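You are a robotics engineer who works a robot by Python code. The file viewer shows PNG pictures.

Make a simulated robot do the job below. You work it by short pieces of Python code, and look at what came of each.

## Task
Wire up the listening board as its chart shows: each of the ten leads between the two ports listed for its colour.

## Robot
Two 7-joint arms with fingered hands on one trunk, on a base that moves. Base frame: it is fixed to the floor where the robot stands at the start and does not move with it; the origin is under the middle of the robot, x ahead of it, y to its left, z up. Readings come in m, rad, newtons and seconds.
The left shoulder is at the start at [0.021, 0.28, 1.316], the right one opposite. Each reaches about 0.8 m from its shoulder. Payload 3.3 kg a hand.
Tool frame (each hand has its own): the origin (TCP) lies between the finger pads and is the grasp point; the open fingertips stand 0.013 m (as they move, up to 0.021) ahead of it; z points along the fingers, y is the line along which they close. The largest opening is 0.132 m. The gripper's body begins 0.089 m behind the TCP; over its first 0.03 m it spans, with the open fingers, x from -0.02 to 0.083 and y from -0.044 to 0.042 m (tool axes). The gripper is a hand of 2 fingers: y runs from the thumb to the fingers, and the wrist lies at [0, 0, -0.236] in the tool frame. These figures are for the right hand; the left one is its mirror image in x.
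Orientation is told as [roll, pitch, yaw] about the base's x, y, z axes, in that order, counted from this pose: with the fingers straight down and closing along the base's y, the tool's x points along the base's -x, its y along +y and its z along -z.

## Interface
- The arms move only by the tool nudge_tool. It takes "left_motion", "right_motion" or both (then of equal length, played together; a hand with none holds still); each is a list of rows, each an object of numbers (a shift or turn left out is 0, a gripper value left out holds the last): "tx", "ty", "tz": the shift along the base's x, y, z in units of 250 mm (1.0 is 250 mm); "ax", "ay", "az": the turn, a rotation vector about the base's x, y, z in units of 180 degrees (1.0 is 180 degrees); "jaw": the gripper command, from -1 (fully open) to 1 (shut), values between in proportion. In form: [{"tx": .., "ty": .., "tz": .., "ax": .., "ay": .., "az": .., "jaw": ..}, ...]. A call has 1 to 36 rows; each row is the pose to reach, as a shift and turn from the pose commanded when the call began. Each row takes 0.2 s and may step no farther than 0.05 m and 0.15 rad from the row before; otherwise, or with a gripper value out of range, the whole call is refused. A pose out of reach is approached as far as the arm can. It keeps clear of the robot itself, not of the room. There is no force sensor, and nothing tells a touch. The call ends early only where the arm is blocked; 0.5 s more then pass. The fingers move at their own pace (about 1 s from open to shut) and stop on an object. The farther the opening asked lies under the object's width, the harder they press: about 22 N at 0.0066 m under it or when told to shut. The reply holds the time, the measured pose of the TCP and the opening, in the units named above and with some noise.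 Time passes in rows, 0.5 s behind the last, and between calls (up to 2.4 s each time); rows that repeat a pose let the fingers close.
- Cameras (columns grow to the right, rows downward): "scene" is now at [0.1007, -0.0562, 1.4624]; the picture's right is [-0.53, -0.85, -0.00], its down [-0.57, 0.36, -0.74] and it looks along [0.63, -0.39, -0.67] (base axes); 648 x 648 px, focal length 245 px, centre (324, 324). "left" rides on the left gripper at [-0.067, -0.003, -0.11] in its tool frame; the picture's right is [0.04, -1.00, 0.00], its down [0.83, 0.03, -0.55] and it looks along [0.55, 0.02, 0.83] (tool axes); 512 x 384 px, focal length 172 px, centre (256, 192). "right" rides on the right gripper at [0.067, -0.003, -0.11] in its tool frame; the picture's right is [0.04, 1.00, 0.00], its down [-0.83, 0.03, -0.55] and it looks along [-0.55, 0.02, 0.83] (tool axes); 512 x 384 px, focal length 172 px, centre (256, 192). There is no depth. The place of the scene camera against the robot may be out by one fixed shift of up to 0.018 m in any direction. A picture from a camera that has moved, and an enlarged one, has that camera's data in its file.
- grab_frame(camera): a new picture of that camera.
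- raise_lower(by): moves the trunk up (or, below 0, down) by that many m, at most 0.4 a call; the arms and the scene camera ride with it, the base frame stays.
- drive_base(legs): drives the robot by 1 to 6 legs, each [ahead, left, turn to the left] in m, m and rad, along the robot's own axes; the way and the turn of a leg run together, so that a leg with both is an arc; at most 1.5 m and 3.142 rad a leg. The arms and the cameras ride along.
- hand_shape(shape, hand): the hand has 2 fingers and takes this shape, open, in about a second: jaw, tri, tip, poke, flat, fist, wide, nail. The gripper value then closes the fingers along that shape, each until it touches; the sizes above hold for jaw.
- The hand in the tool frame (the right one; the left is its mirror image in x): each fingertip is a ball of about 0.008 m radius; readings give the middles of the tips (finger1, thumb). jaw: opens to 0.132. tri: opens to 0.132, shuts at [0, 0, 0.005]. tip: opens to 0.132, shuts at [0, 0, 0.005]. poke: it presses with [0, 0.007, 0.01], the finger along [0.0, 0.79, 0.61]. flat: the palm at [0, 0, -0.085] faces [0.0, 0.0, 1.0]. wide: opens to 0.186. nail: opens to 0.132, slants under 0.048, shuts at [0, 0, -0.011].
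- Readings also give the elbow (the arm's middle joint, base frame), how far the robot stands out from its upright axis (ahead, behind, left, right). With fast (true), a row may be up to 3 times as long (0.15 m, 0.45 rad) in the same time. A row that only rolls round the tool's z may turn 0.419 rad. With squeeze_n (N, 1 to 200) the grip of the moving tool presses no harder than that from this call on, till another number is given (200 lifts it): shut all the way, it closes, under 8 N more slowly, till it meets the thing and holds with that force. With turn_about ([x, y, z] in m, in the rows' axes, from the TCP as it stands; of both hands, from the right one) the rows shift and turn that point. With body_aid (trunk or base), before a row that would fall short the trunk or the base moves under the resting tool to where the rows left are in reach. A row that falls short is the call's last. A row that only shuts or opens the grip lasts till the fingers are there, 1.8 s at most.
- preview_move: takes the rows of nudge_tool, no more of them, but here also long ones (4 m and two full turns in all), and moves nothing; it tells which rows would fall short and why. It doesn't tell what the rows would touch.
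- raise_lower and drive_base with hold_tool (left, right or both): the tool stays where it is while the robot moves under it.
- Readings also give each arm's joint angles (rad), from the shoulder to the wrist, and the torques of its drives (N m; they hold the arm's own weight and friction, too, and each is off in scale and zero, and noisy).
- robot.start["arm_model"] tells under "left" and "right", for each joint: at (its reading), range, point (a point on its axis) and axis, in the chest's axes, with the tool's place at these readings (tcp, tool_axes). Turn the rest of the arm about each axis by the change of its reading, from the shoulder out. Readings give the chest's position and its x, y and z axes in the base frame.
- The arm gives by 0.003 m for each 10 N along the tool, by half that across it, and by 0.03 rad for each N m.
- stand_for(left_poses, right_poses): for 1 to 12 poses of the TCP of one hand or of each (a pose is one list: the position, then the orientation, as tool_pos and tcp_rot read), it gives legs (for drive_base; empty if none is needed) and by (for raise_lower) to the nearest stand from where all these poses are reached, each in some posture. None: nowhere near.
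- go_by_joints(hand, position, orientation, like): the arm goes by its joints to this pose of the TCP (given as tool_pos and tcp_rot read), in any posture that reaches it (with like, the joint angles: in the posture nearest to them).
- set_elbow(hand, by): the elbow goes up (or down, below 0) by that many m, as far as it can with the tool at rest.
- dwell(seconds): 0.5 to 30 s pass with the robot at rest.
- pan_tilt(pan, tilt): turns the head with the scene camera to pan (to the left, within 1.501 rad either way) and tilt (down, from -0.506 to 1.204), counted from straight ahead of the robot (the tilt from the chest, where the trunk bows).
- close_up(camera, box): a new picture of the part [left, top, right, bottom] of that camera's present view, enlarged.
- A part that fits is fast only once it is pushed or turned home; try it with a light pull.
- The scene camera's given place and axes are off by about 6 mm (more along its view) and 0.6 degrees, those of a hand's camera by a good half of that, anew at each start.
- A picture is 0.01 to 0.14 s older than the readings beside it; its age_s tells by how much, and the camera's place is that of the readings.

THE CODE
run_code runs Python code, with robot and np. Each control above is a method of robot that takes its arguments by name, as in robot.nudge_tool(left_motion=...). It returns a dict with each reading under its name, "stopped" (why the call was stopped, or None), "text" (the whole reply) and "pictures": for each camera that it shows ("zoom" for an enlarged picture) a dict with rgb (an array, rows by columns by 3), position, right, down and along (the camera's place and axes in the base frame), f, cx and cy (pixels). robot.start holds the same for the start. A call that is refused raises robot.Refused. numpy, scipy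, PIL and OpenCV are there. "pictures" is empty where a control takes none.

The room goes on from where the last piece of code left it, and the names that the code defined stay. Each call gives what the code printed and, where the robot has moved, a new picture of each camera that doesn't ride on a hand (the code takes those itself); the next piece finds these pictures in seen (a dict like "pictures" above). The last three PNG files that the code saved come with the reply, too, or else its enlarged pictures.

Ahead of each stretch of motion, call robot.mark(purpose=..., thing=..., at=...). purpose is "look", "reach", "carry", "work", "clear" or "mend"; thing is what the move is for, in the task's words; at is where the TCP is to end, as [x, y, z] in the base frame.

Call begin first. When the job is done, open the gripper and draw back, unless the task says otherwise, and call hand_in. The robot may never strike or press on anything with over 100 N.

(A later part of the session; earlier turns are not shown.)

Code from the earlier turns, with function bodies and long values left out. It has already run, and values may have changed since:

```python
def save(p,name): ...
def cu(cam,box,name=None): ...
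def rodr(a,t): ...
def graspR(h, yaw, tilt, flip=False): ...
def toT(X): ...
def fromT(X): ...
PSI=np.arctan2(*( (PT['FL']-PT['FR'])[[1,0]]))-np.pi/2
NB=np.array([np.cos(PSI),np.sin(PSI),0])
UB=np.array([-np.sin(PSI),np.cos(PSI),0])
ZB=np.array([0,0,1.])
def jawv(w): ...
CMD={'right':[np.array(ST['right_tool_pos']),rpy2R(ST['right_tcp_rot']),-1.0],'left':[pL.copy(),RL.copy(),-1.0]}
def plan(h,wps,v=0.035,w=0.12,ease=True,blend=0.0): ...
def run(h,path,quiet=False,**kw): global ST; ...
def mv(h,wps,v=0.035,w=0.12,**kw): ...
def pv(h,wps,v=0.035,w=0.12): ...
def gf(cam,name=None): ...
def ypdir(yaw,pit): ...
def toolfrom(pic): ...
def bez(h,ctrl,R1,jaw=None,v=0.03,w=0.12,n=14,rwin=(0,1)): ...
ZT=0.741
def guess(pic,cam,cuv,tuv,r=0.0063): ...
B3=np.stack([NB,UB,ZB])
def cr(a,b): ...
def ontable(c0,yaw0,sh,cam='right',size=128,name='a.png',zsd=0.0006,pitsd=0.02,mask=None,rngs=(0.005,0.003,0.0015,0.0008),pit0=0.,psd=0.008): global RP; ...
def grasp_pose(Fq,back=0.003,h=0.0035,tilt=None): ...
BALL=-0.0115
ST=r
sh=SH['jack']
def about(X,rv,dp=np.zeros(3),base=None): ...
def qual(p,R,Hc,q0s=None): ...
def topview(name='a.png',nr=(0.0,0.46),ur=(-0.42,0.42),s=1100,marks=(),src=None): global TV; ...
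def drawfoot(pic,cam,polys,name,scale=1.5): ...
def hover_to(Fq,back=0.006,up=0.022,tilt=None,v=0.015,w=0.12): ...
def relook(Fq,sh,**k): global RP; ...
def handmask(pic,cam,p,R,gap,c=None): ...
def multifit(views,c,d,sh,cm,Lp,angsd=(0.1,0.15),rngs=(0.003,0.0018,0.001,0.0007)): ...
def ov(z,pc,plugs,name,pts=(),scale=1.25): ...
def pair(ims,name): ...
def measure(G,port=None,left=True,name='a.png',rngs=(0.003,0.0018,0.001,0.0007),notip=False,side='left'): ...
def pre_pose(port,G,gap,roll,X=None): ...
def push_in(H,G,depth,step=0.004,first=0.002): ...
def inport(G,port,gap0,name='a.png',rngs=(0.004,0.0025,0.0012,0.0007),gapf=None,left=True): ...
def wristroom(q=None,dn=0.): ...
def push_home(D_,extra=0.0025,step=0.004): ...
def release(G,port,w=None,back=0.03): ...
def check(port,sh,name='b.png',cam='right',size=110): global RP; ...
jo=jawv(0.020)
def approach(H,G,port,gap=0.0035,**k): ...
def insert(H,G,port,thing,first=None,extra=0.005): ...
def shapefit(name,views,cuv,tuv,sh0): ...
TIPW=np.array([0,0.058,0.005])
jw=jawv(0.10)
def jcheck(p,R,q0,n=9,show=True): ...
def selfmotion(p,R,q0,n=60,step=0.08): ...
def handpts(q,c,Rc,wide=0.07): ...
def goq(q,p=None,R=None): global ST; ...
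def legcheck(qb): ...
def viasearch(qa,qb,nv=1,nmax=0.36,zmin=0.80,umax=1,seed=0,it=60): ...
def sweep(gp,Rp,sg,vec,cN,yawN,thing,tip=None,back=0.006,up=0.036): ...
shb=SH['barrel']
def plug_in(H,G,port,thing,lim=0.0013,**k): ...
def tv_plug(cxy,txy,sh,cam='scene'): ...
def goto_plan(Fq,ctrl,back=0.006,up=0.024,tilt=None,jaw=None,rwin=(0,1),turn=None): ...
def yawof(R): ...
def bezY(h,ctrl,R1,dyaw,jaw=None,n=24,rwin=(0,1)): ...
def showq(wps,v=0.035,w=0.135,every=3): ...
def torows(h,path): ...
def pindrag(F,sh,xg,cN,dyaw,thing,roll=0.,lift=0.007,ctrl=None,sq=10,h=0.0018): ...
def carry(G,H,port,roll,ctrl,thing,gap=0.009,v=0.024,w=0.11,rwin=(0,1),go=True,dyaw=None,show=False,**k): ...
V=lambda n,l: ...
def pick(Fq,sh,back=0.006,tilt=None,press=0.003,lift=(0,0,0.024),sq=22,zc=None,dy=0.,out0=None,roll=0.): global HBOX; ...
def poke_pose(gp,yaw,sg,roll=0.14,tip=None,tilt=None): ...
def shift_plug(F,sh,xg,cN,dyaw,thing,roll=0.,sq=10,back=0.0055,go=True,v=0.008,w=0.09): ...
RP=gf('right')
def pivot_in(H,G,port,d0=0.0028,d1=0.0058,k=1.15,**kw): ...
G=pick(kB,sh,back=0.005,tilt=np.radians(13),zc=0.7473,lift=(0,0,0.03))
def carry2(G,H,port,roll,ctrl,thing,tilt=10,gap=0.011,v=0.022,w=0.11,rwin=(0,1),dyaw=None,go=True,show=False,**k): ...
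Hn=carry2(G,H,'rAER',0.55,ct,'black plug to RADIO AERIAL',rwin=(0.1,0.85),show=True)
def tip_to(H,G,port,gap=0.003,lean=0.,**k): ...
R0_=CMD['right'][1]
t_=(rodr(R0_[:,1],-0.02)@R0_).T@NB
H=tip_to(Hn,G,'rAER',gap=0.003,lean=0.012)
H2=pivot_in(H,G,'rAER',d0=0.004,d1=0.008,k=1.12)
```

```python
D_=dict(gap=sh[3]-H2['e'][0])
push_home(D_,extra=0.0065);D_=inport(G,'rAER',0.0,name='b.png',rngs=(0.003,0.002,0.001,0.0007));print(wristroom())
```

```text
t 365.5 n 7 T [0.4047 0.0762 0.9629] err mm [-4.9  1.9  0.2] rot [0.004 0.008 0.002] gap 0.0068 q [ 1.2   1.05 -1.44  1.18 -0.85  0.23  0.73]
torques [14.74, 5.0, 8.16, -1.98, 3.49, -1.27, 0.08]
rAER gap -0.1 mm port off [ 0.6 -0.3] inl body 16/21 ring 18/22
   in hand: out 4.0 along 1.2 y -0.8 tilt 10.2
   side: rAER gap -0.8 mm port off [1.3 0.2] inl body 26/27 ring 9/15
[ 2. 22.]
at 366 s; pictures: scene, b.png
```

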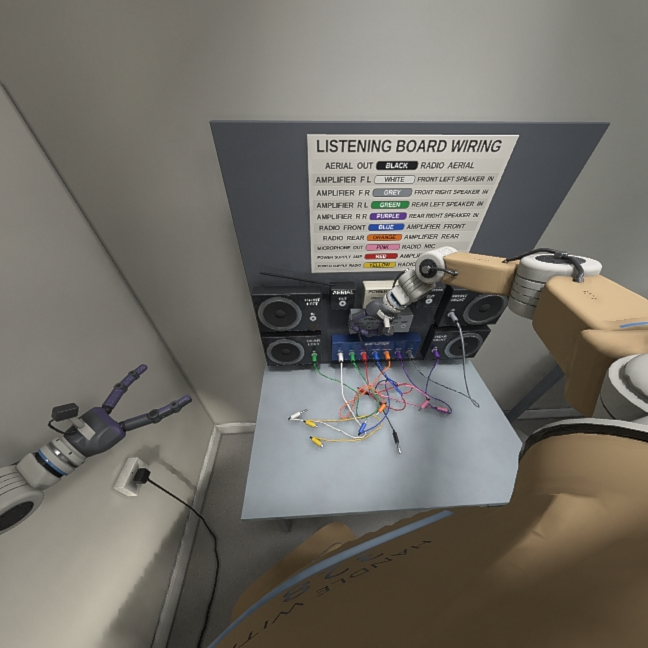

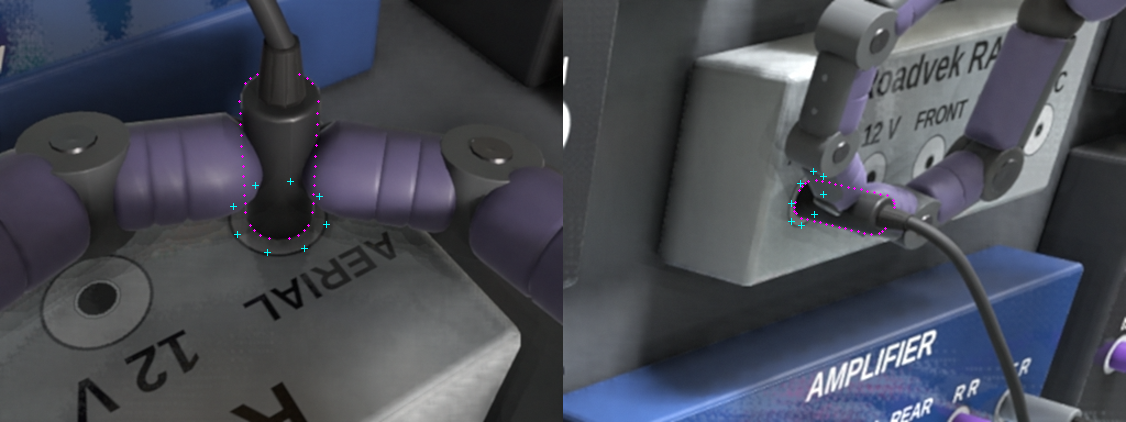

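```python
release(G,'rAER');topview('a.png')
```

```text
t 368.5 n 8 T [0.3544 0.0573 0.9955] err mm [-0.2  0.   0.9] rot [ 0.002 -0.001 -0.004] gap 0.0219 q [ 1.16  1.29 -1.36  1.6  -0.86  0.12  0.88]
rAER gap -0.4 mm port off [ 0.4 -0.1] inl body 36/38 ring 34/35
at 368 s; pictures: scene, b.png, a.png
```

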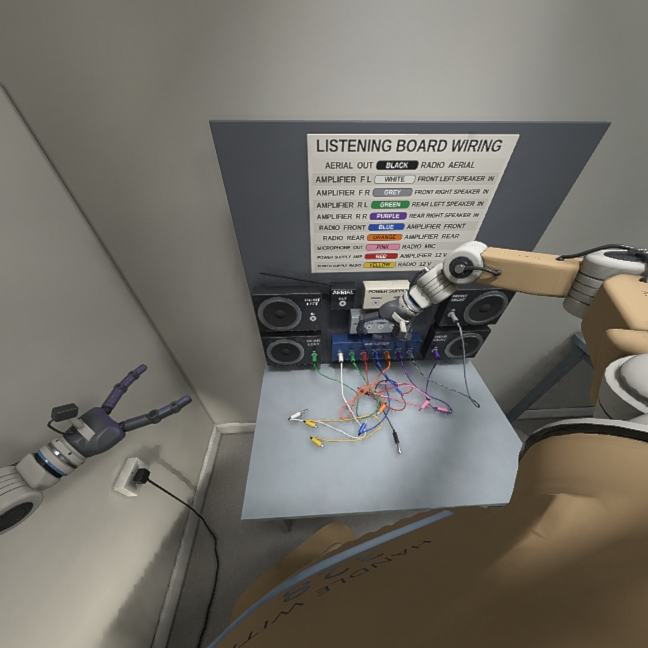

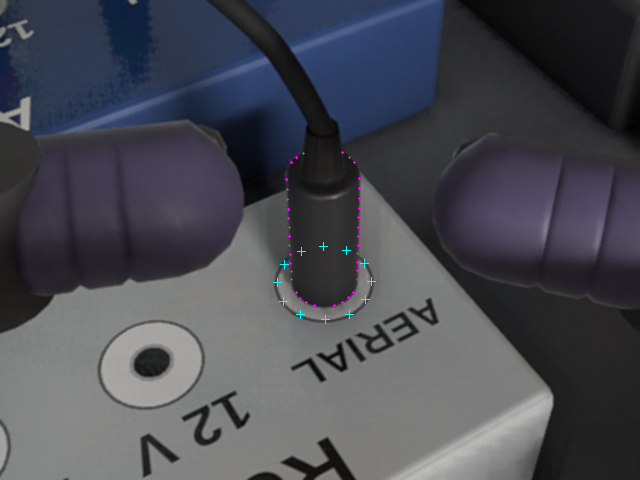

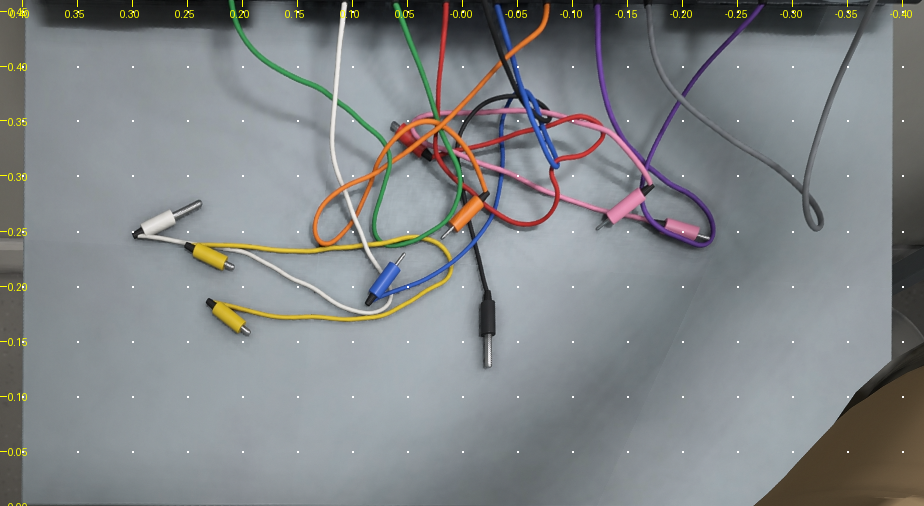

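```python
topview('a.png',nr=(0.10,0.32),ur=(0.02,0.32),s=3000)
y2=ontable(fromT((0.172,0.21,ZT+0.0062)),PSI-2.3,shb,cam='scene',size=60,name='b.png',zsd=0.0003,rngs=(0.004,0.002,0.001),psd=0.004)
y1=ontable(fromT((0.228,0.229,ZT+0.0062)),PSI-1.95,shb,cam='scene',size=60,name=None,zsd=0.0003,rngs=(0.004,0.002,0.001),psd=0.004)
for Hc in (1.25,1.28,1.31,1.335):
    print(Hc,[ (np.round(q,2),round(m,2)) for q,m in [qual(*grasp_pose(dict(c=fromT((0.165,0.228,0.747)),yaw=PSI+3.05)),Hc,([1.2,0.5,-1.9,1.2,-1.0,0,-1.4],))]])
```

```text
plug T [0.1709 0.2117 0.7473] yaw-board -2.230 pit -0.000 inl 42 48 51
plug T [0.2267 0.23   0.7472] yaw-board -2.006 pit -0.009 inl 37 46 51
1.25 [(array([ 1.2 ,  0.29, -1.84,  1.13, -1.1 ,  0.02, -1.7 ]), np.float64(0.36))]
1.28 [(array([ 1.13,  0.24, -1.83,  0.97, -1.07,  0.02, -1.8 ]), np.float64(0.4))]
1.31 [(array([ 1.06,  0.15, -1.86,  0.77, -1.01,  0.07, -1.88]), np.float64(0.46))]
1.335 [(array([ 1.02,  0.05, -2.02,  0.57, -0.91,  0.23, -1.88]), np.float64(0.37))]
at 368 s; pictures: a.png, b.png
```

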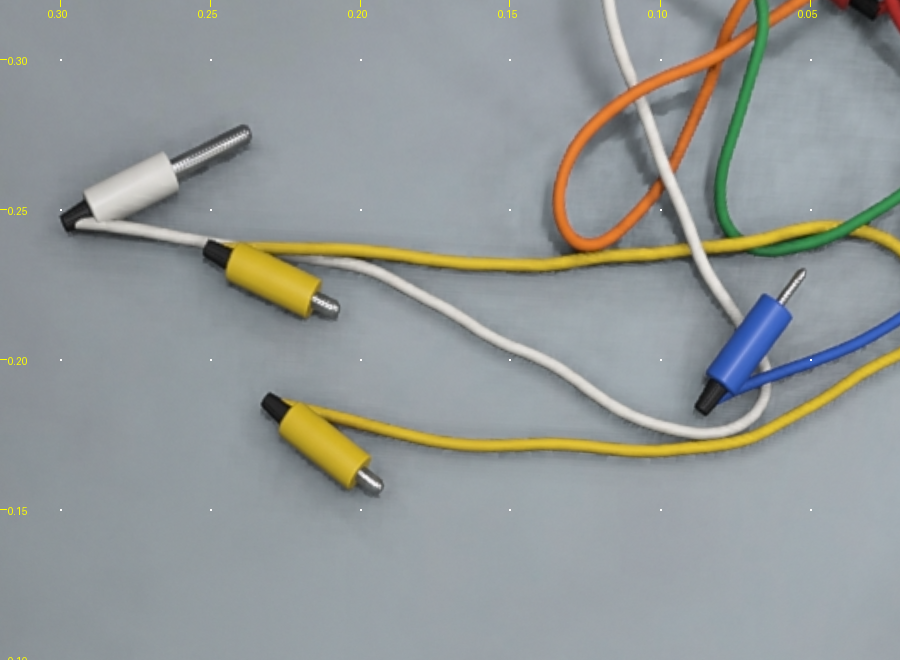

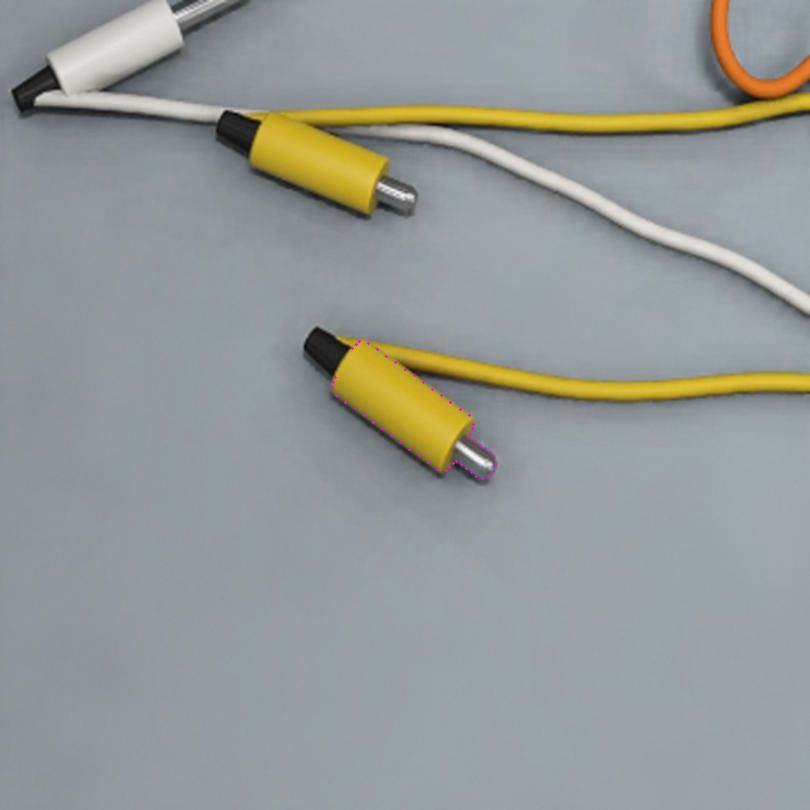

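```python
def arc_pts(F,x0,y0,xp,ang,h0=0.0123,h1=0.009,n=5):
    d=ypdir(F['yaw'],0);l=cr(ZB,d);c=F['c'].copy();c[2]=ZT;piv=c+d*xp;v=d*(x0-xp)+l*y0
    pts=[piv+rodr(ZB,ang*s)@v+ZB*(h0+(h1-h0)*min(1,s*3)) for s in np.linspace(0,1,n+1)]
    return pts,piv+rodr(ZB,ang)@(d*(-xp))+ZB*0.0062
def sweep_pts(pts,Rp,sg,cN,yawN,thing,back=0.006,up=0.036,go=True,tilt=None,v=0.009):
    tip=np.array([0,0.058*sg,0.0047]);err=toolfrom(RP)[0]-CMD['right'][0];P=[g-Rp@tip-err for g in pts];j=CMD['right'][2];u_=P[-2]-P[-1];u_[2]=0;u_/=np.linalg.norm(u_)
    path=plan('right',[(P[0]+ZB*0.012,Rp,j,0.012),(P[0],Rp,j,0.009)]+[(p,Rp,j,v) for p in P[1:]]+[(P[-1]+u_*0.003+ZB*0.02,Rp,j,0.014)])
    tcp,Rg=grasp_pose(dict(c=cN,yaw=yawN),back=back,h=0.0015,tilt=tilt);hov=tcp-Rg[:,2]*up-err
    sv=CMD['right'];CMD['right']=list(path[-1]);p2=plan('right',[(hov,Rg,jo)],v=0.007,w=0.08);CMD['right']=sv
    while len(p2)<7:p2.append(p2[-1])
    full=path+[(p,R,jo) for p,R,_ in p2];txt=robot.preview_move(right_motion=torows('right',full[:36]))['text'].split('\n')[0];print(txt)
    if not go or 'every row' not in txt:return None
    robot.mark(purpose='work',thing=thing+': swing it clear',at=P[-1].tolist())
    r=run('right',full);robot.mark(purpose='reach',thing=thing,at=tcp.tolist());return r
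pts,cN=arc_pts(y2,0.011,0.0155,-0.02,-1.15);yN=y2['yaw']-1.05
print([np.round(toT(p),3) for p in pts],toT(cN))
pp,Rp=poke_pose(pts[0],yN,+1,roll=0.2);hov=pp+ZB*0.022;p0=CMD['right'][0]
wps=bezY('right',[p0-NB*0.13,hov+ZB*0.13-UB*0.05,hov],Rp,(yN-PSI)%(2*np.pi),jaw=jw,rwin=(0.05,1))
tcp,Rg=grasp_pose(dict(c=cN,yaw=yN))
w2=wps+[(p-Rp@TIPW,Rp,jw) for p in pts]+[(tcp+ZB*0.03,Rg,jw),(tcp,Rg,jw)]
showq(w2,w=0.14);print(pv('right',w2,v=0.035,w=0.14))
```

```text
[array([0.176, 0.193, 0.753]), array([0.169, 0.196, 0.751]), array([0.162, 0.2  , 0.75 ]), array([0.156, 0.206, 0.75 ]), array([0.152, 0.212, 0.75 ]), array([0.149, 0.22 , 0.75 ])] [0.1638 0.2323 0.7472]
0 [0.338 0.058 0.994] [ 1.12  1.31 -1.34  1.66 -0.84  0.1   0.9 ] 0.0000 max n 0.352 min z 0.958
3 [0.293 0.07  0.988] [ 1.17  1.24 -1.34  1.66 -1.05  0.16  0.57] 0.0000 max n 0.326 min z 0.957
6 [0.259 0.091 0.975] [ 1.26  1.11 -1.44  1.66 -1.17  0.14  0.28] 0.0000 max n 0.305 min z 0.951
9 [0.233 0.118 0.955] [ 1.33  0.96 -1.57  1.67 -1.2   0.09  0.02] 0.0000 max n 0.295 min z 0.938
12 [0.212 0.15  0.929] [ 1.35  0.81 -1.68  1.66 -1.17  0.01 -0.25] 0.0000 max n 0.282 min z 0.918
15 [0.198 0.182 0.897] [ 1.31  0.66 -1.75  1.6  -1.1  -0.07 -0.6 ] 0.0000 max n 0.262 min z 0.893
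18 [0.19  0.213 0.858] [ 1.23  0.55 -1.77  1.47 -1.01 -0.12 -1.04] 0.0000 max n 0.260 min z 0.855
21 [0.186 0.239 0.814] [ 1.13  0.43 -1.79  1.23 -0.9  -0.06 -1.56] 0.0000 max n 0.275 min z 0.804
24 [0.161 0.268 0.766] [ 1.02  0.26 -1.79  0.97 -0.82 -0.   -1.84] 0.0000 max n 0.257 min z 0.752
27 [0.165 0.232 0.739] [ 0.99  0.03 -1.94  0.51 -0.95  0.19 -1.91] 0.0000 max n 0.263 min z 0.739
27 [0.165 0.232 0.739] [ 0.99  0.03 -1.94  0.51 -0.95  0.19 -1.91] 0.0000 max n 0.263 min z 0.739
every row is in reach
right fingertips at the last pose, as now bent (base frame): [[0.549, -0.2, 0.75], [0.568, -0.167, 0.751]]
at 368 s; pictures: scene
```

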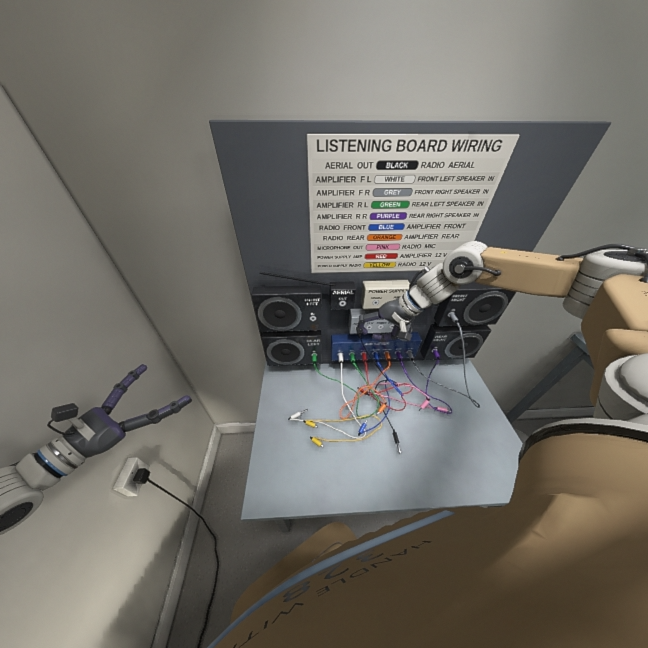

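```python
robot.mark(purpose='reach',thing='yellow plug',at=pp.tolist())
r=mv('right',wps,v=0.035,w=0.14)
y2=relook(y2,shb);save(RP,'b.png')
```

```text
t 374.2 n 24 T [0.185  0.2471 0.791 ] err mm [-0.9 -1.3 -0.6] rot [-0.001  0.002 -0.003] gap 0.0989 q [ 1.18  0.35 -2.02  1.13 -0.71  0.1  -1.68]
plug T [0.1726 0.2123 0.7496] yaw-board -2.228 pit 0.010 inl 39 44 53
at 374 s; pictures: scene, a.png, b.png
```

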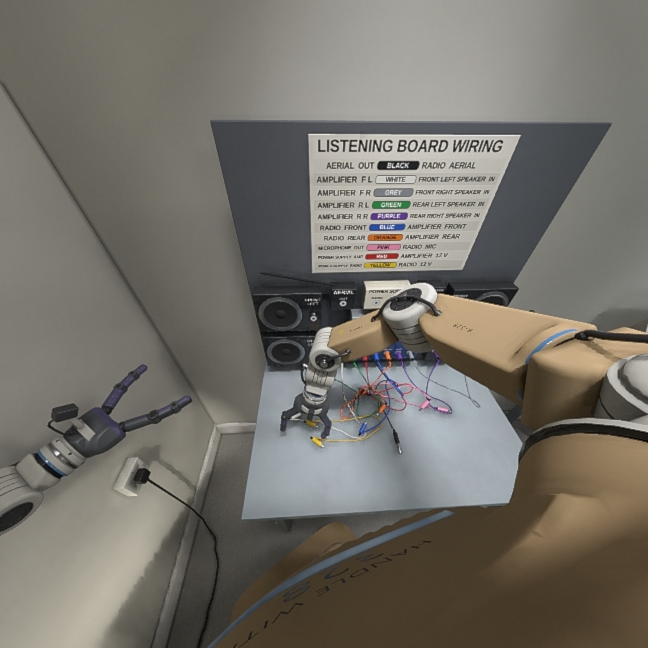

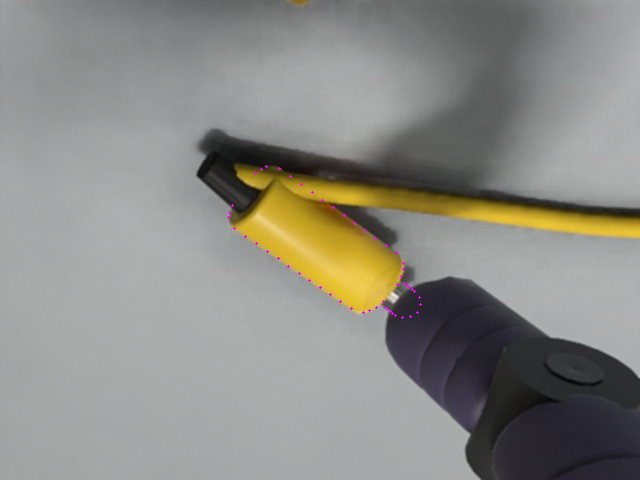

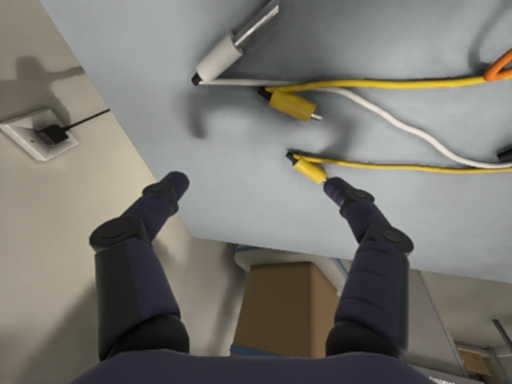

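```python
Fq=dict(y2);Fq['c']=y2['c']-NB*0.0008
pts,cN=arc_pts(Fq,0.011,0.0155,-0.02,-1.15);yN=y2['yaw']-1.05
r=sweep_pts(pts,Rp,+1,cN,yN,'yellow plug')
RP=gf('right');save(RP,'b.png');save(cu('right',[156,90,356,240]),'a.png')
```

```text
every row is in reach
t 378.3 n 18 T [0.1773 0.2304 0.7721] err mm [ 0.9 -0.3 -0.4] rot [ 0.003 -0.001 -0.002] gap 0.0194 q [ 1.16  0.15 -2.1   0.87 -0.87  0.22 -1.66]
at 378 s; pictures: scene, b.png, a.png
```

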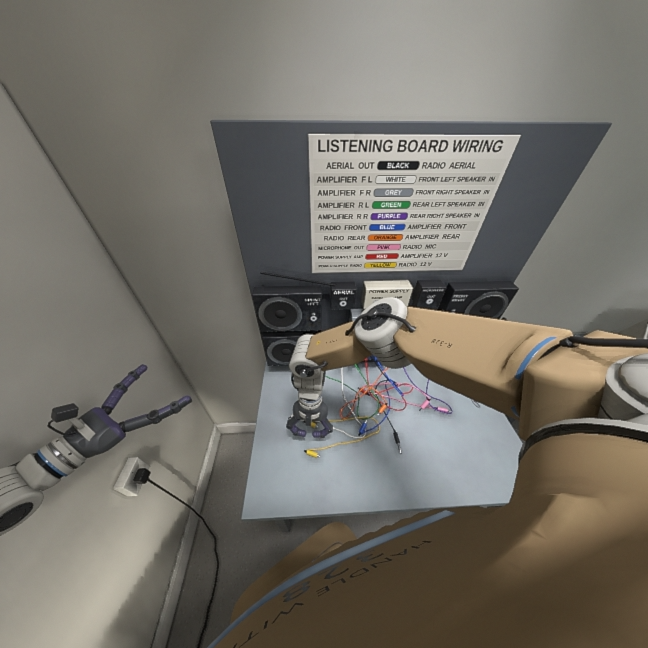

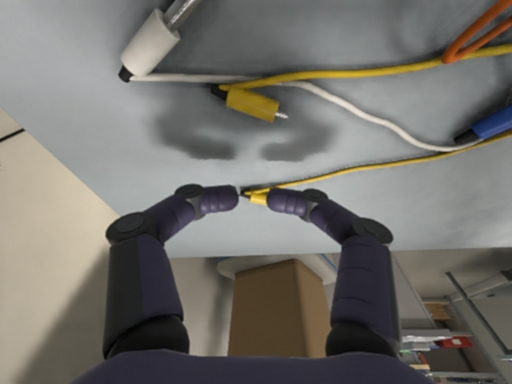

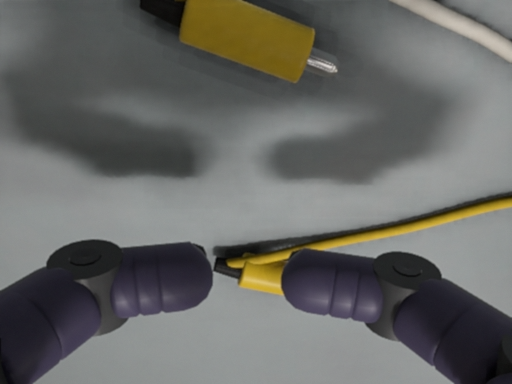

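```python
topview('a.png',nr=(0.04,0.26),ur=(0.02,0.32),s=3000)
y2=ontable(fromT((0.125,0.218,ZT+0.0062)),PSI-1.95,shb,cam='scene',size=60,name='b.png',zsd=0.0003,rngs=(0.008,0.004,0.002,0.001),psd=0.008)
```

```text
plug T [0.1254 0.2106 0.7472] yaw-board -1.488 pit 0.001 inl 5 8 53
at 378 s; pictures: a.png, b.png
```

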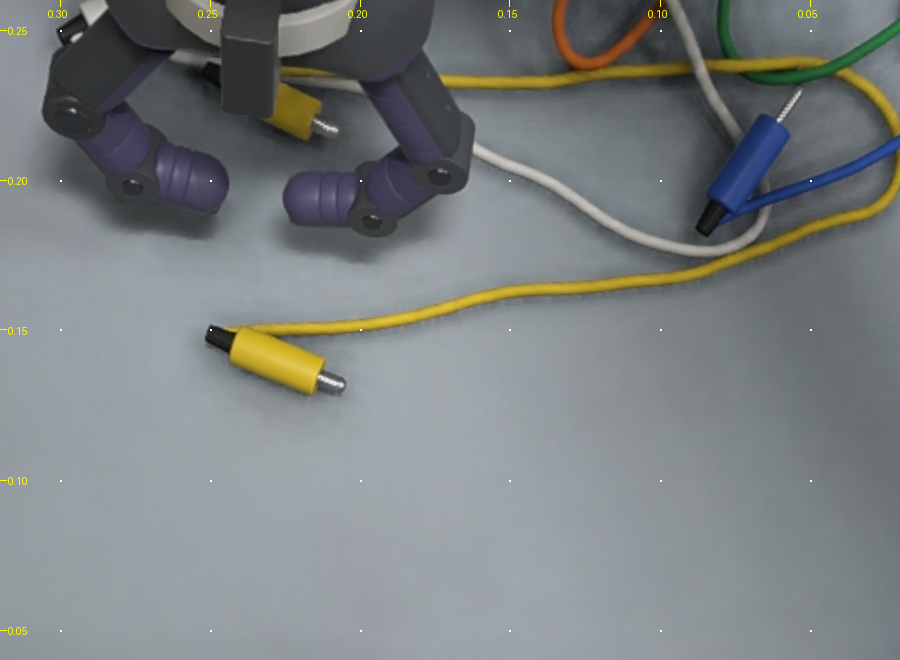

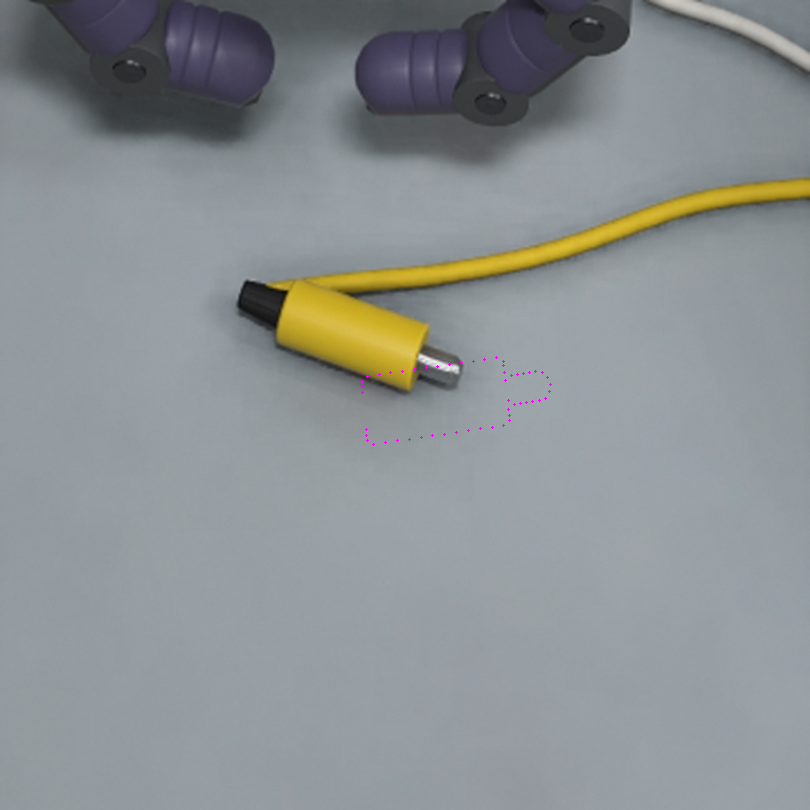

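```python
y2=tv_plug((277,360),(345,385),shb)
def hi_pose(F,xg,dh,hy,tilt0,r=0.0062):
    c=F['c'].copy();c[2]=ZT+r+0.0005;Rg=graspR('right',F['yaw']+hy,tilt0);return c+ypdir(F['yaw'],0)*xg+ZB*(0.0015+dh)-Rg[:,2]*BALL,Rg
pd,Rg=hi_pose(y2,0.008,0.005,-0.25,0.05);hov=pd+ZB*0.018;p0=CMD['right'][0]
wps=bez('right',[(p0+hov)/2+ZB*0.005,hov],Rg,jaw=jawv(0.022))
tcp,R2=grasp_pose(dict(c=fromT((0.125,0.19,0.7473)),yaw=PSI+2.8))
showq(wps+[(pd,Rg),(tcp,R2)],w=0.135,every=2);print(pv('right',wps+[(pd,Rg),(tcp,R2)],w=0.135))
```

```text
plug T [0.1393 0.2275 0.7473] yaw-board -1.942 pit -0.001 inl 42 50 51
0 [0.174 0.23  0.772] [ 1.14  0.14 -2.07  0.84 -0.9   0.2  -1.75] 0.0000 max n 0.272 min z 0.772
2 [0.164 0.227 0.771] [ 1.14  0.15 -2.06  0.92 -0.93  0.11 -1.96] 0.0000 max n 0.259 min z 0.770
4 [0.155 0.225 0.769] [ 1.14  0.15 -2.05  1.   -0.93  0.02 -2.16] 0.0000 max n 0.239 min z 0.767
6 [0.145 0.222 0.765] [ 1.14  0.16 -2.07  1.08 -0.92 -0.07 -2.34] 0.0000 max n 0.214 min z 0.764
8 [0.136 0.22  0.759] [ 1.13  0.16 -2.1   1.15 -0.9  -0.15 -2.53] 0.0000 max n 0.193 min z 0.759
10 [0.134 0.215 0.742] [ 1.05  0.16 -2.03  1.04 -0.9  -0.14 -2.45] 0.0000 max n 0.199 min z 0.741
12 [0.132 0.209 0.742] [ 1.01  0.21 -1.93  1.03 -0.94 -0.16 -2.29] 0.0000 max n 0.213 min z 0.740
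14 [0.13  0.203 0.741] [ 0.97  0.25 -1.83  1.03 -0.96 -0.17 -2.11] 0.0000 max n 0.222 min z 0.739
16 [0.128 0.197 0.74 ] [ 0.93  0.31 -1.73  1.04 -0.98 -0.2  -1.93] 0.0000 max n 0.225 min z 0.739
18 [0.126 0.191 0.74 ] [ 0.88  0.36 -1.64  1.07 -0.98 -0.22 -1.75] 0.0000 max n 0.221 min z 0.739
19 [0.126 0.19  0.74 ] [ 0.86  0.38 -1.61  1.08 -0.98 -0.23 -1.7 ] 0.0000 max n 0.219 min z 0.740
every row is in reach
right fingertips at the last pose, as now bent (base frame): [[0.498, -0.218, 0.752], [0.519, -0.194, 0.752]]
at 378 s; pictures: scene, 947_zoom.png
```

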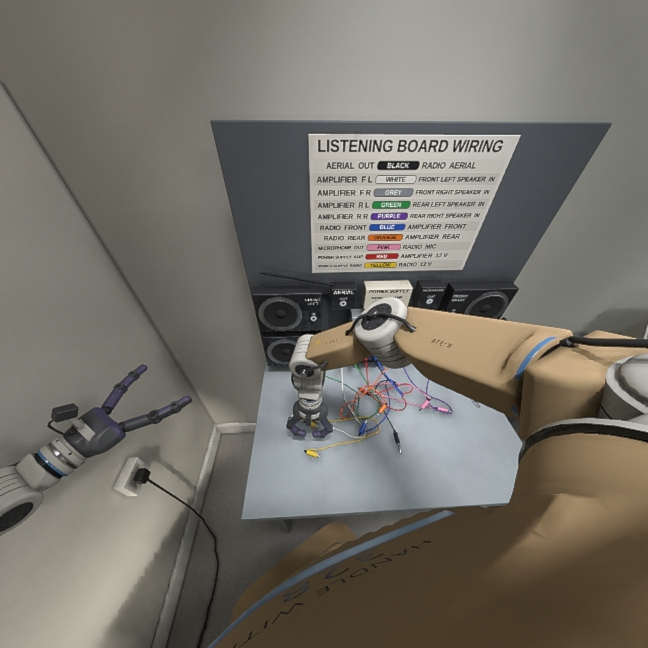

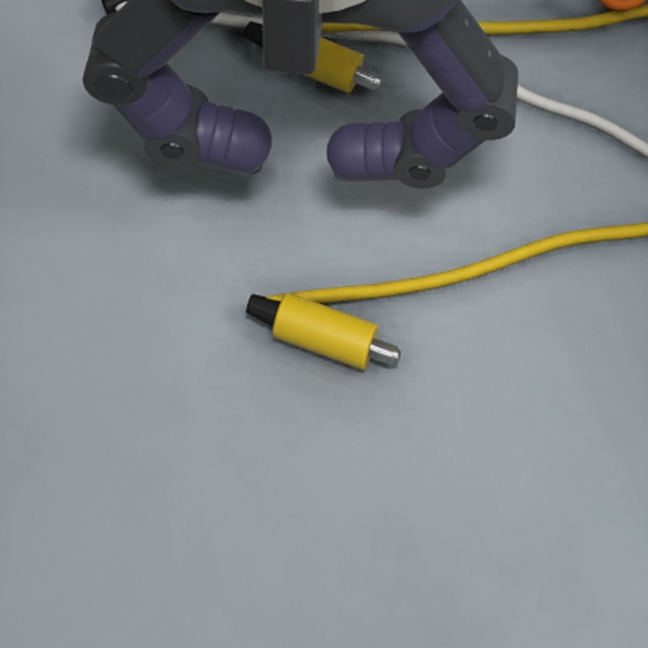

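```python
pd,Rg=hi_pose(y2,0.008,0.005,-0.15,0.05);hov=pd+ZB*0.018
wps=bez('right',[(p0+hov)/2+ZB*0.005,hov],Rg,jaw=jawv(0.022))
robot.mark(purpose='reach',thing='yellow plug',at=pd.tolist())
r=mv('right',wps,v=0.02,w=0.14)
y2=relook(y2,shb)
```

```text
t 380.8 n 10 T [0.1366 0.2177 0.7612] err mm [-0.2 -2.   0.5] rot [0.001 0.003 0.002] gap 0.0196 q [ 1.21  0.11 -2.27  1.21 -0.8  -0.08 -2.5 ]
plug T [0.1392 0.2289 0.7495] yaw-board -1.938 pit -0.003 inl 46 50 53
at 381 s; pictures: scene, a.png
```

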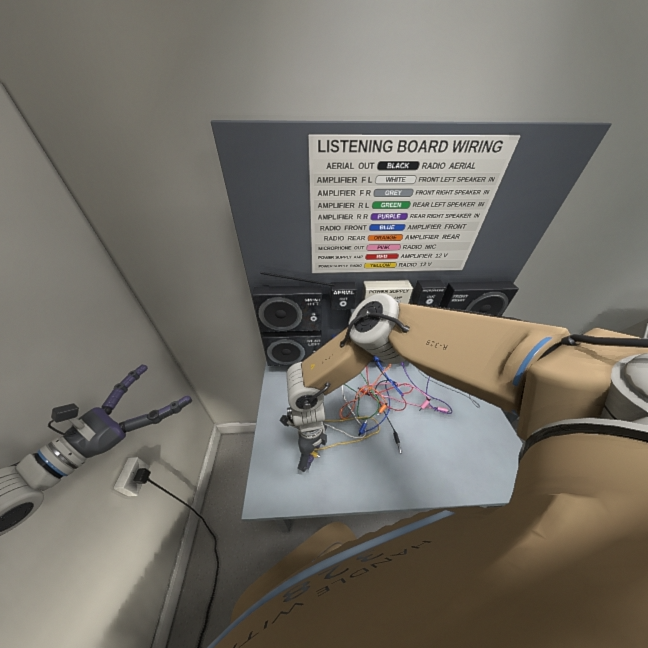

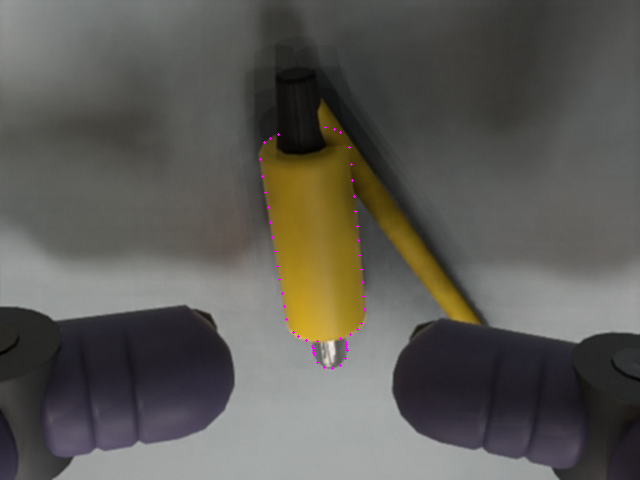

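```python
def twist_plug(F,xg,dh,hy,tilt0,cN,dyaw,thing,sq=8,back=0.0055,v=0.008,w=0.12,tilt=None,r=0.0062,ctrl=None):
    pd,Rg=hi_pose(F,xg,dh,hy,tilt0);err=toolfrom(RP)[0]-CMD['right'][0];pd=pd-err;j=CMD['right'][2]
    yN=F['yaw']+dyaw;cc=np.array([cN[0],cN[1],ZT+r+0.0005]);pN,RN=hi_pose(dict(c=cc,yaw=yN),xg,dh,0.,tilt0);pN=pN-err
    sv=list(CMD['right']);path=plan('right',[(pd+ZB*0.006,Rg,j,0.010),(pd,Rg,j,0.005)])+[(pd,Rg,1.0),(pd,Rg,1.0)]
    CMD['right']=[pd,Rg,1.0];p2=plan('right',bez('right',([] if ctrl is None else [ctrl(pd,pN)])+[pN],RN,jaw=1.0),v,w);CMD['right']=[pN,RN,jo]
    tcp,R2=grasp_pose(dict(c=cc,yaw=yN),back=back,h=0.0015,tilt=tilt);hov=tcp-R2[:,2]*0.018-err
    p3=[(pN,RN,jo),(pN,RN,jo)]+plan('right',[(pN+ZB*0.007,RN,jo),(hov,R2,jo)],0.008,0.08);CMD['right']=sv
    txt=robot.preview_move(right_motion=torows('right',(path+p2+p3)[:36]))['text'].split('\n')[0];print(txt)
    if 'every row' not in txt:return None
    run('right',path,squeeze_n=sq);save(cu('right',[184,140,328,248]),'c.png');robot.mark(purpose='work',thing=thing+': turn it clear of its cord',at=pN.tolist());run('right',p2+p3)
    robot.mark(purpose='reach',thing=thing,at=tcp.tolist());return dict(c=cc,yaw=yN)
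F=twist_plug(y2,0.009,0.005,-0.15,0.05,fromT((0.119,0.245,ZT)),-1.55,'yellow plug')
RP=gf('right');save(RP,'b.png');save(cu('right',[156,90,356,240]),'a.png')
```

```text
every row is in reach
t 382.9 n 5 T [0.137  0.2176 0.7417] err mm [-0.4 -1.  -0.2] rot [ 0.001  0.003 -0.003] gap 0.0064 q [ 1.15  0.08 -2.3   1.11 -0.77 -0.05 -2.53]
t 387.9 n 20 T [0.1274 0.2408 0.7548] err mm [ 0.4 -0.8  0. ] rot [ 0.001 -0.001  0.005] gap 0.0197 q [ 0.97  0.22 -1.74  0.99 -0.98 -0.14 -1.58]
at 388 s; pictures: scene, c.png, b.png, a.png
```

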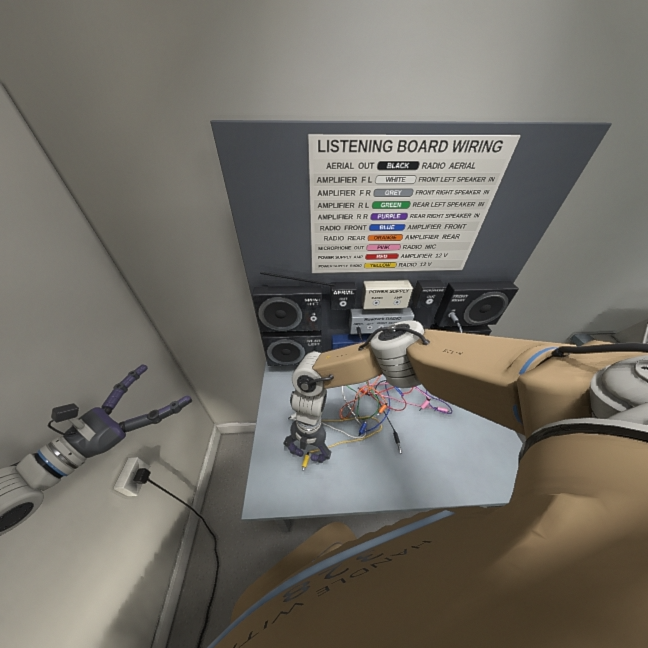

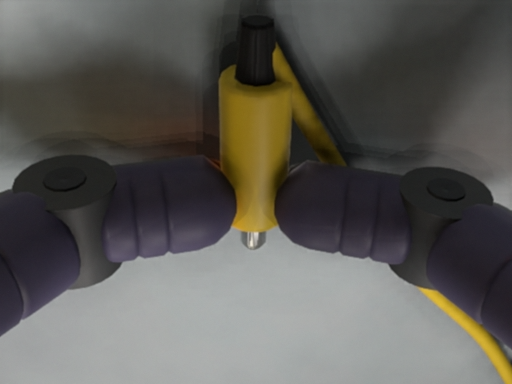

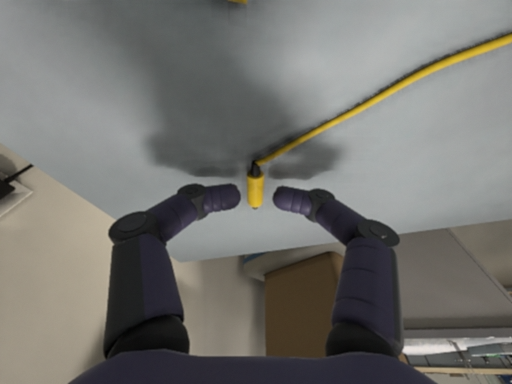

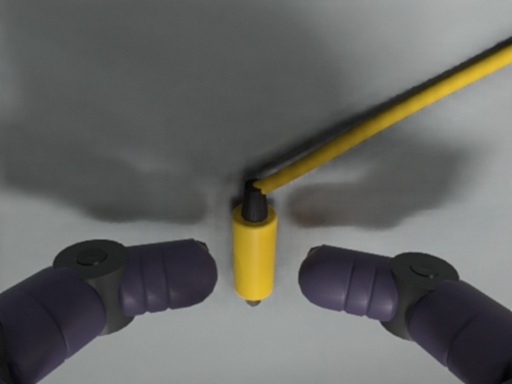

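```python
g=guess(RP,'right',(256,190),(256,208));y2=relook(dict(c=F['c'],yaw=F['yaw']),shb)
if y2['inl']>28:
    G=pick(y2,shb,back=0.007,tilt=np.radians(13),zc=0.7475)
    H=measure(G,left=False,name='b.png')
    ct=[lambda p,q:fromT((0.14,0.19,0.84)),lambda p,q:fromT((0.20,0.06,0.94)),lambda p,q:q-NB*0.09-UB*0.01+ZB*0.01,lambda p,q:q-NB*0.04-UB*0.008]
    carry2(G,H,'r12',0.55,ct,'yellow plug to RADIO 12 V',tilt=11,rwin=(0.05,0.85),dyaw=-((y2['yaw']-PSI)%(2*np.pi)),w=0.135,show=True,go=False)
```

```text
plug T [0.1207 0.2445 0.7489] yaw-board 2.822 pit -0.005 inl 36 42 43
t 390.0 n 7 T [0.1279 0.2443 0.7348] err mm [ 2.   0.8 -0.1] rot [-0.001 -0.001 -0.001] gap 0.0115 q [ 0.94  0.14 -1.78  0.78 -0.94 -0.02 -1.68]
t 391.3 n 4 T [0.1261 0.2415 0.7582] err mm [-0.7 -1.1 -0.7] rot [ 0.001 -0.002 -0.002] gap 0.0087 q [ 0.98  0.22 -1.74  0.96 -1.   -0.08 -1.61]
out 1.3 along 7.9 y -0.2 tilt 13.5 yaw -0.1 inl ['27/27'] offs []
0 [0.128 0.237 0.768] [ 0.99  0.25 -1.72  1.   -1.02 -0.09 -1.61] 0.0000 max n 0.225 min z 0.768
3 [0.144 0.196 0.816] [ 1.03  0.48 -1.59  1.32 -1.15 -0.16 -1.25] 0.0000 max n 0.230 min z 0.812
6 [0.168 0.153 0.859] [ 1.09  0.69 -1.55  1.5  -1.2  -0.09 -0.87] 0.0000 max n 0.232 min z 0.849
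9 [0.199 0.113 0.896] [ 1.16  0.87 -1.54  1.56 -1.21  0.04 -0.57] 0.0000 max n 0.266 min z 0.881
12 [0.233 0.08  0.925] [ 1.21  1.01 -1.53  1.52 -1.19  0.17 -0.33] 0.0000 max n 0.299 min z 0.905
15 [0.269 0.057 0.944] [ 1.21  1.11 -1.49  1.45 -1.14  0.26 -0.08] 0.0000 max n 0.322 min z 0.919
18 [0.303 0.043 0.955] [ 1.14  1.2  -1.41  1.43 -1.03  0.28  0.22] 0.0000 max n 0.339 min z 0.925
21 [0.334 0.038 0.959] [ 1.    1.27 -1.29  1.49 -0.85  0.21  0.59] 0.0000 max n 0.356 min z 0.924
24 [0.378 0.041 0.958] [ 0.99  1.19 -1.23  1.33 -0.85  0.19  0.65] 0.0000 max n 0.391 min z 0.922
24 [0.378 0.041 0.958] [ 0.99  1.19 -1.23  1.33 -0.85  0.19  0.65] 0.0000 max n 0.391 min z 0.922
every row is in reach
at 391 s; pictures: scene, a.png, c.png, b.png
```

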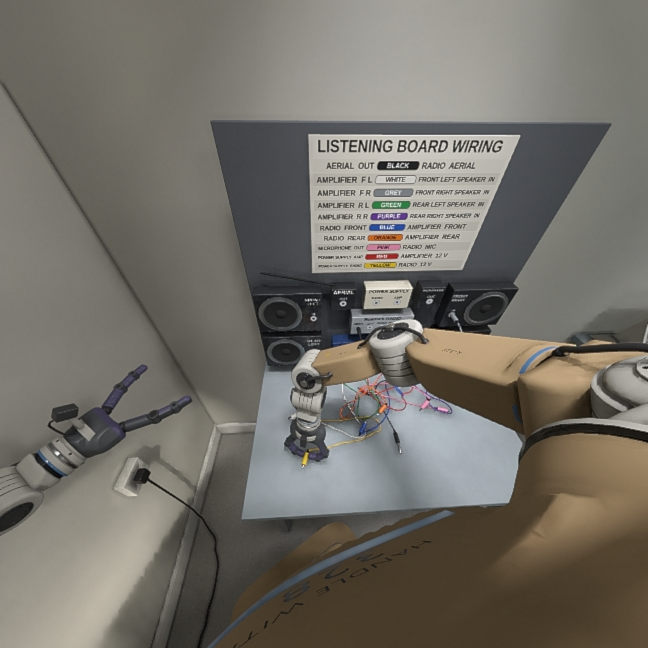

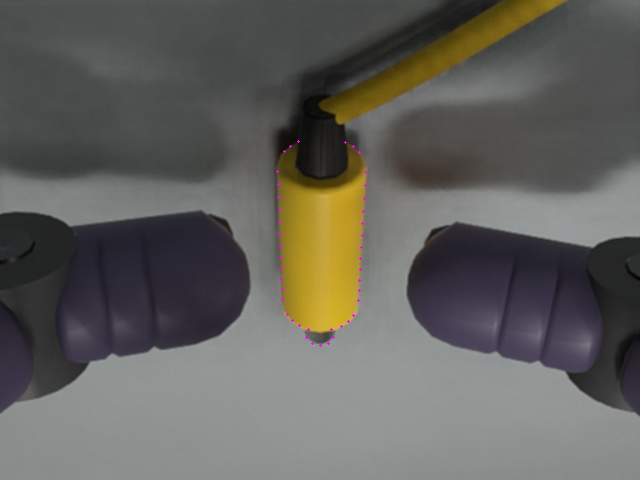

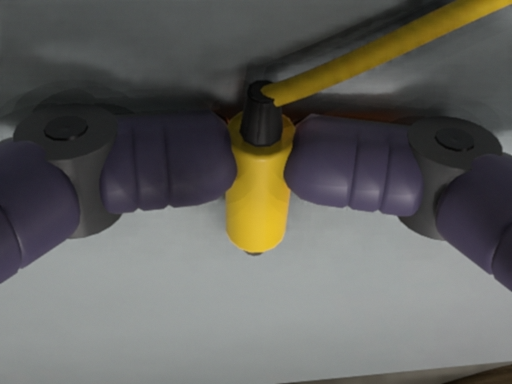

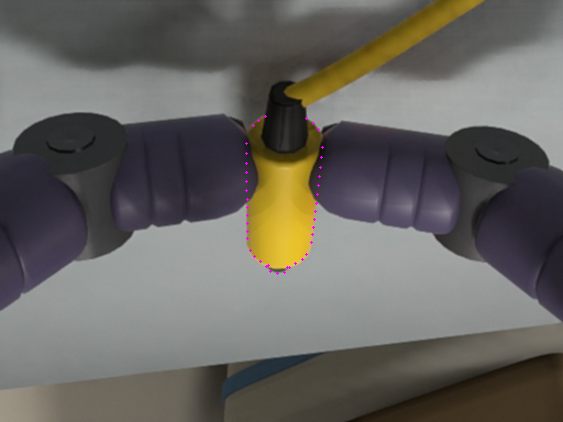

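```python
Hn=carry2(G,H,'r12',0.55,ct,'yellow plug to RADIO 12 V',tilt=11,rwin=(0.05,0.85),dyaw=-((y2['yaw']-PSI)%(2*np.pi)),w=0.135)
```

```text
every row is in reach
t 396.9 n 25 T [0.3794 0.0384 0.9578] err mm [-0.1 -2.9 -0.6] rot [ 0.004 -0.005  0.001] gap 0.0075 q [ 0.91  1.19 -1.09  1.35 -0.9   0.16  0.63]
wrist room at home [12. 30.]
out 3.2 along 8.4 y 0.0 tilt 12.2 yaw -0.4 inl ['15/26', '33/44'] offs [ 0.4 -0.5]
   ring 37 [-0.4  1.5] ringL 36 [2.3 0.4] dir [ 0.005 -0.016] tip [-9.3 -1.  -2.7]
at 397 s; pictures: scene, a.png
```

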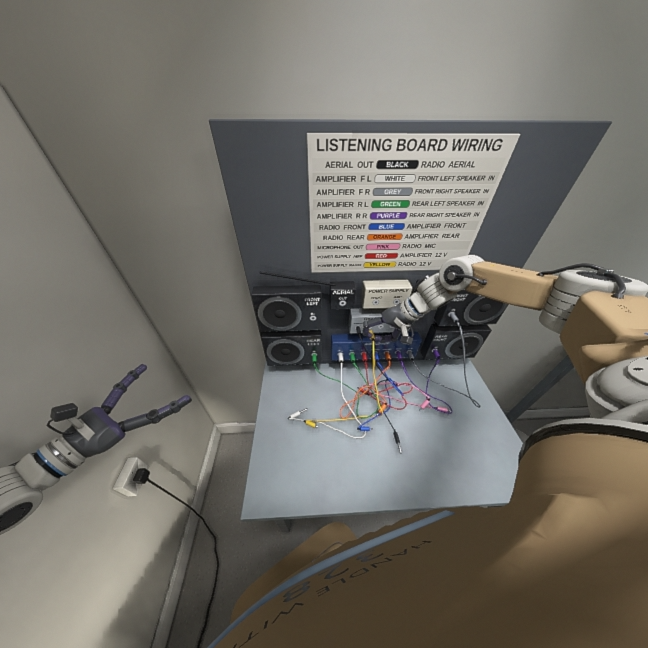

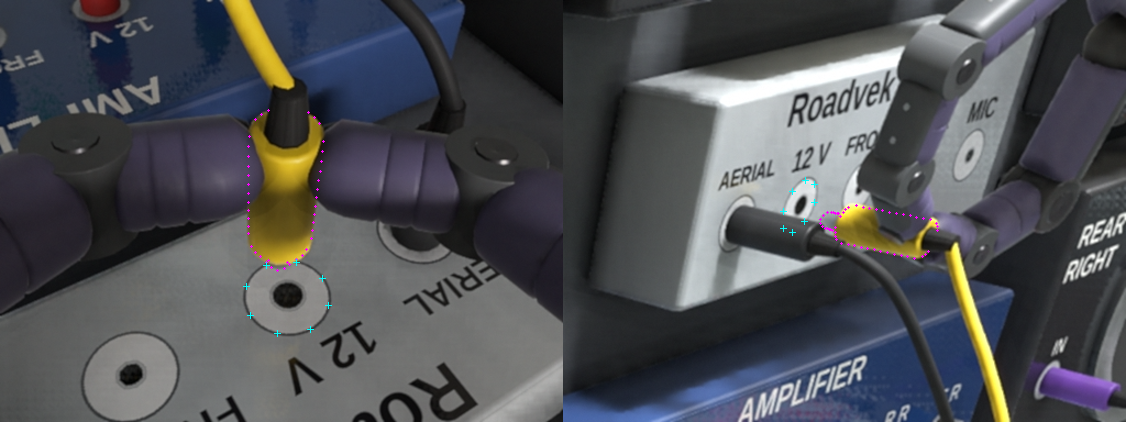

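```python
H,D_=plug_in(Hn,G,'r12','yellow plug into RADIO 12 V')
```

```text
t 399.0 n 2 T [0.3838 0.0411 0.961 ] err mm [-0.9 -0.9  0.3] rot [ 0.005  0.002 -0.002] gap 0.0075 q [ 0.92  1.18 -1.09  1.34 -0.9   0.15  0.63]
out 3.4 along 8.7 y -0.0 tilt 13.3 yaw -0.6 inl ['10/19', '33/42'] offs [ 0.6 -0.3]
   ring 33 [0.5 1.6] ringL 24 [2.1 0.2] dir [ 0.004 -0.028] tip [-4.5  1.2 -0.2]
t 400.3 n 4 T [0.3926 0.0399 0.9584] err mm [-3.4 -0.  -1.6] rot [0.003 0.002 0.003] gap 0.0074 q [ 0.91  1.17 -1.09  1.32 -0.88  0.14  0.6 ]
torques [10.97, 7.69, 7.32, -0.75, 2.29, -0.62, 0.04]
r12 gap 8.0 mm port off [ 0.5 -1.2] inl body 8/14 ring 34/34
   in hand: out 3.1 along 7.6 y -0.1 tilt 13.2
   side: r12 gap 9.9 mm port off [ 2.4 -0.7] inl body 16/23 ring 12/22
NOT ENTERED?
at 400 s; pictures: scene, a.png
```

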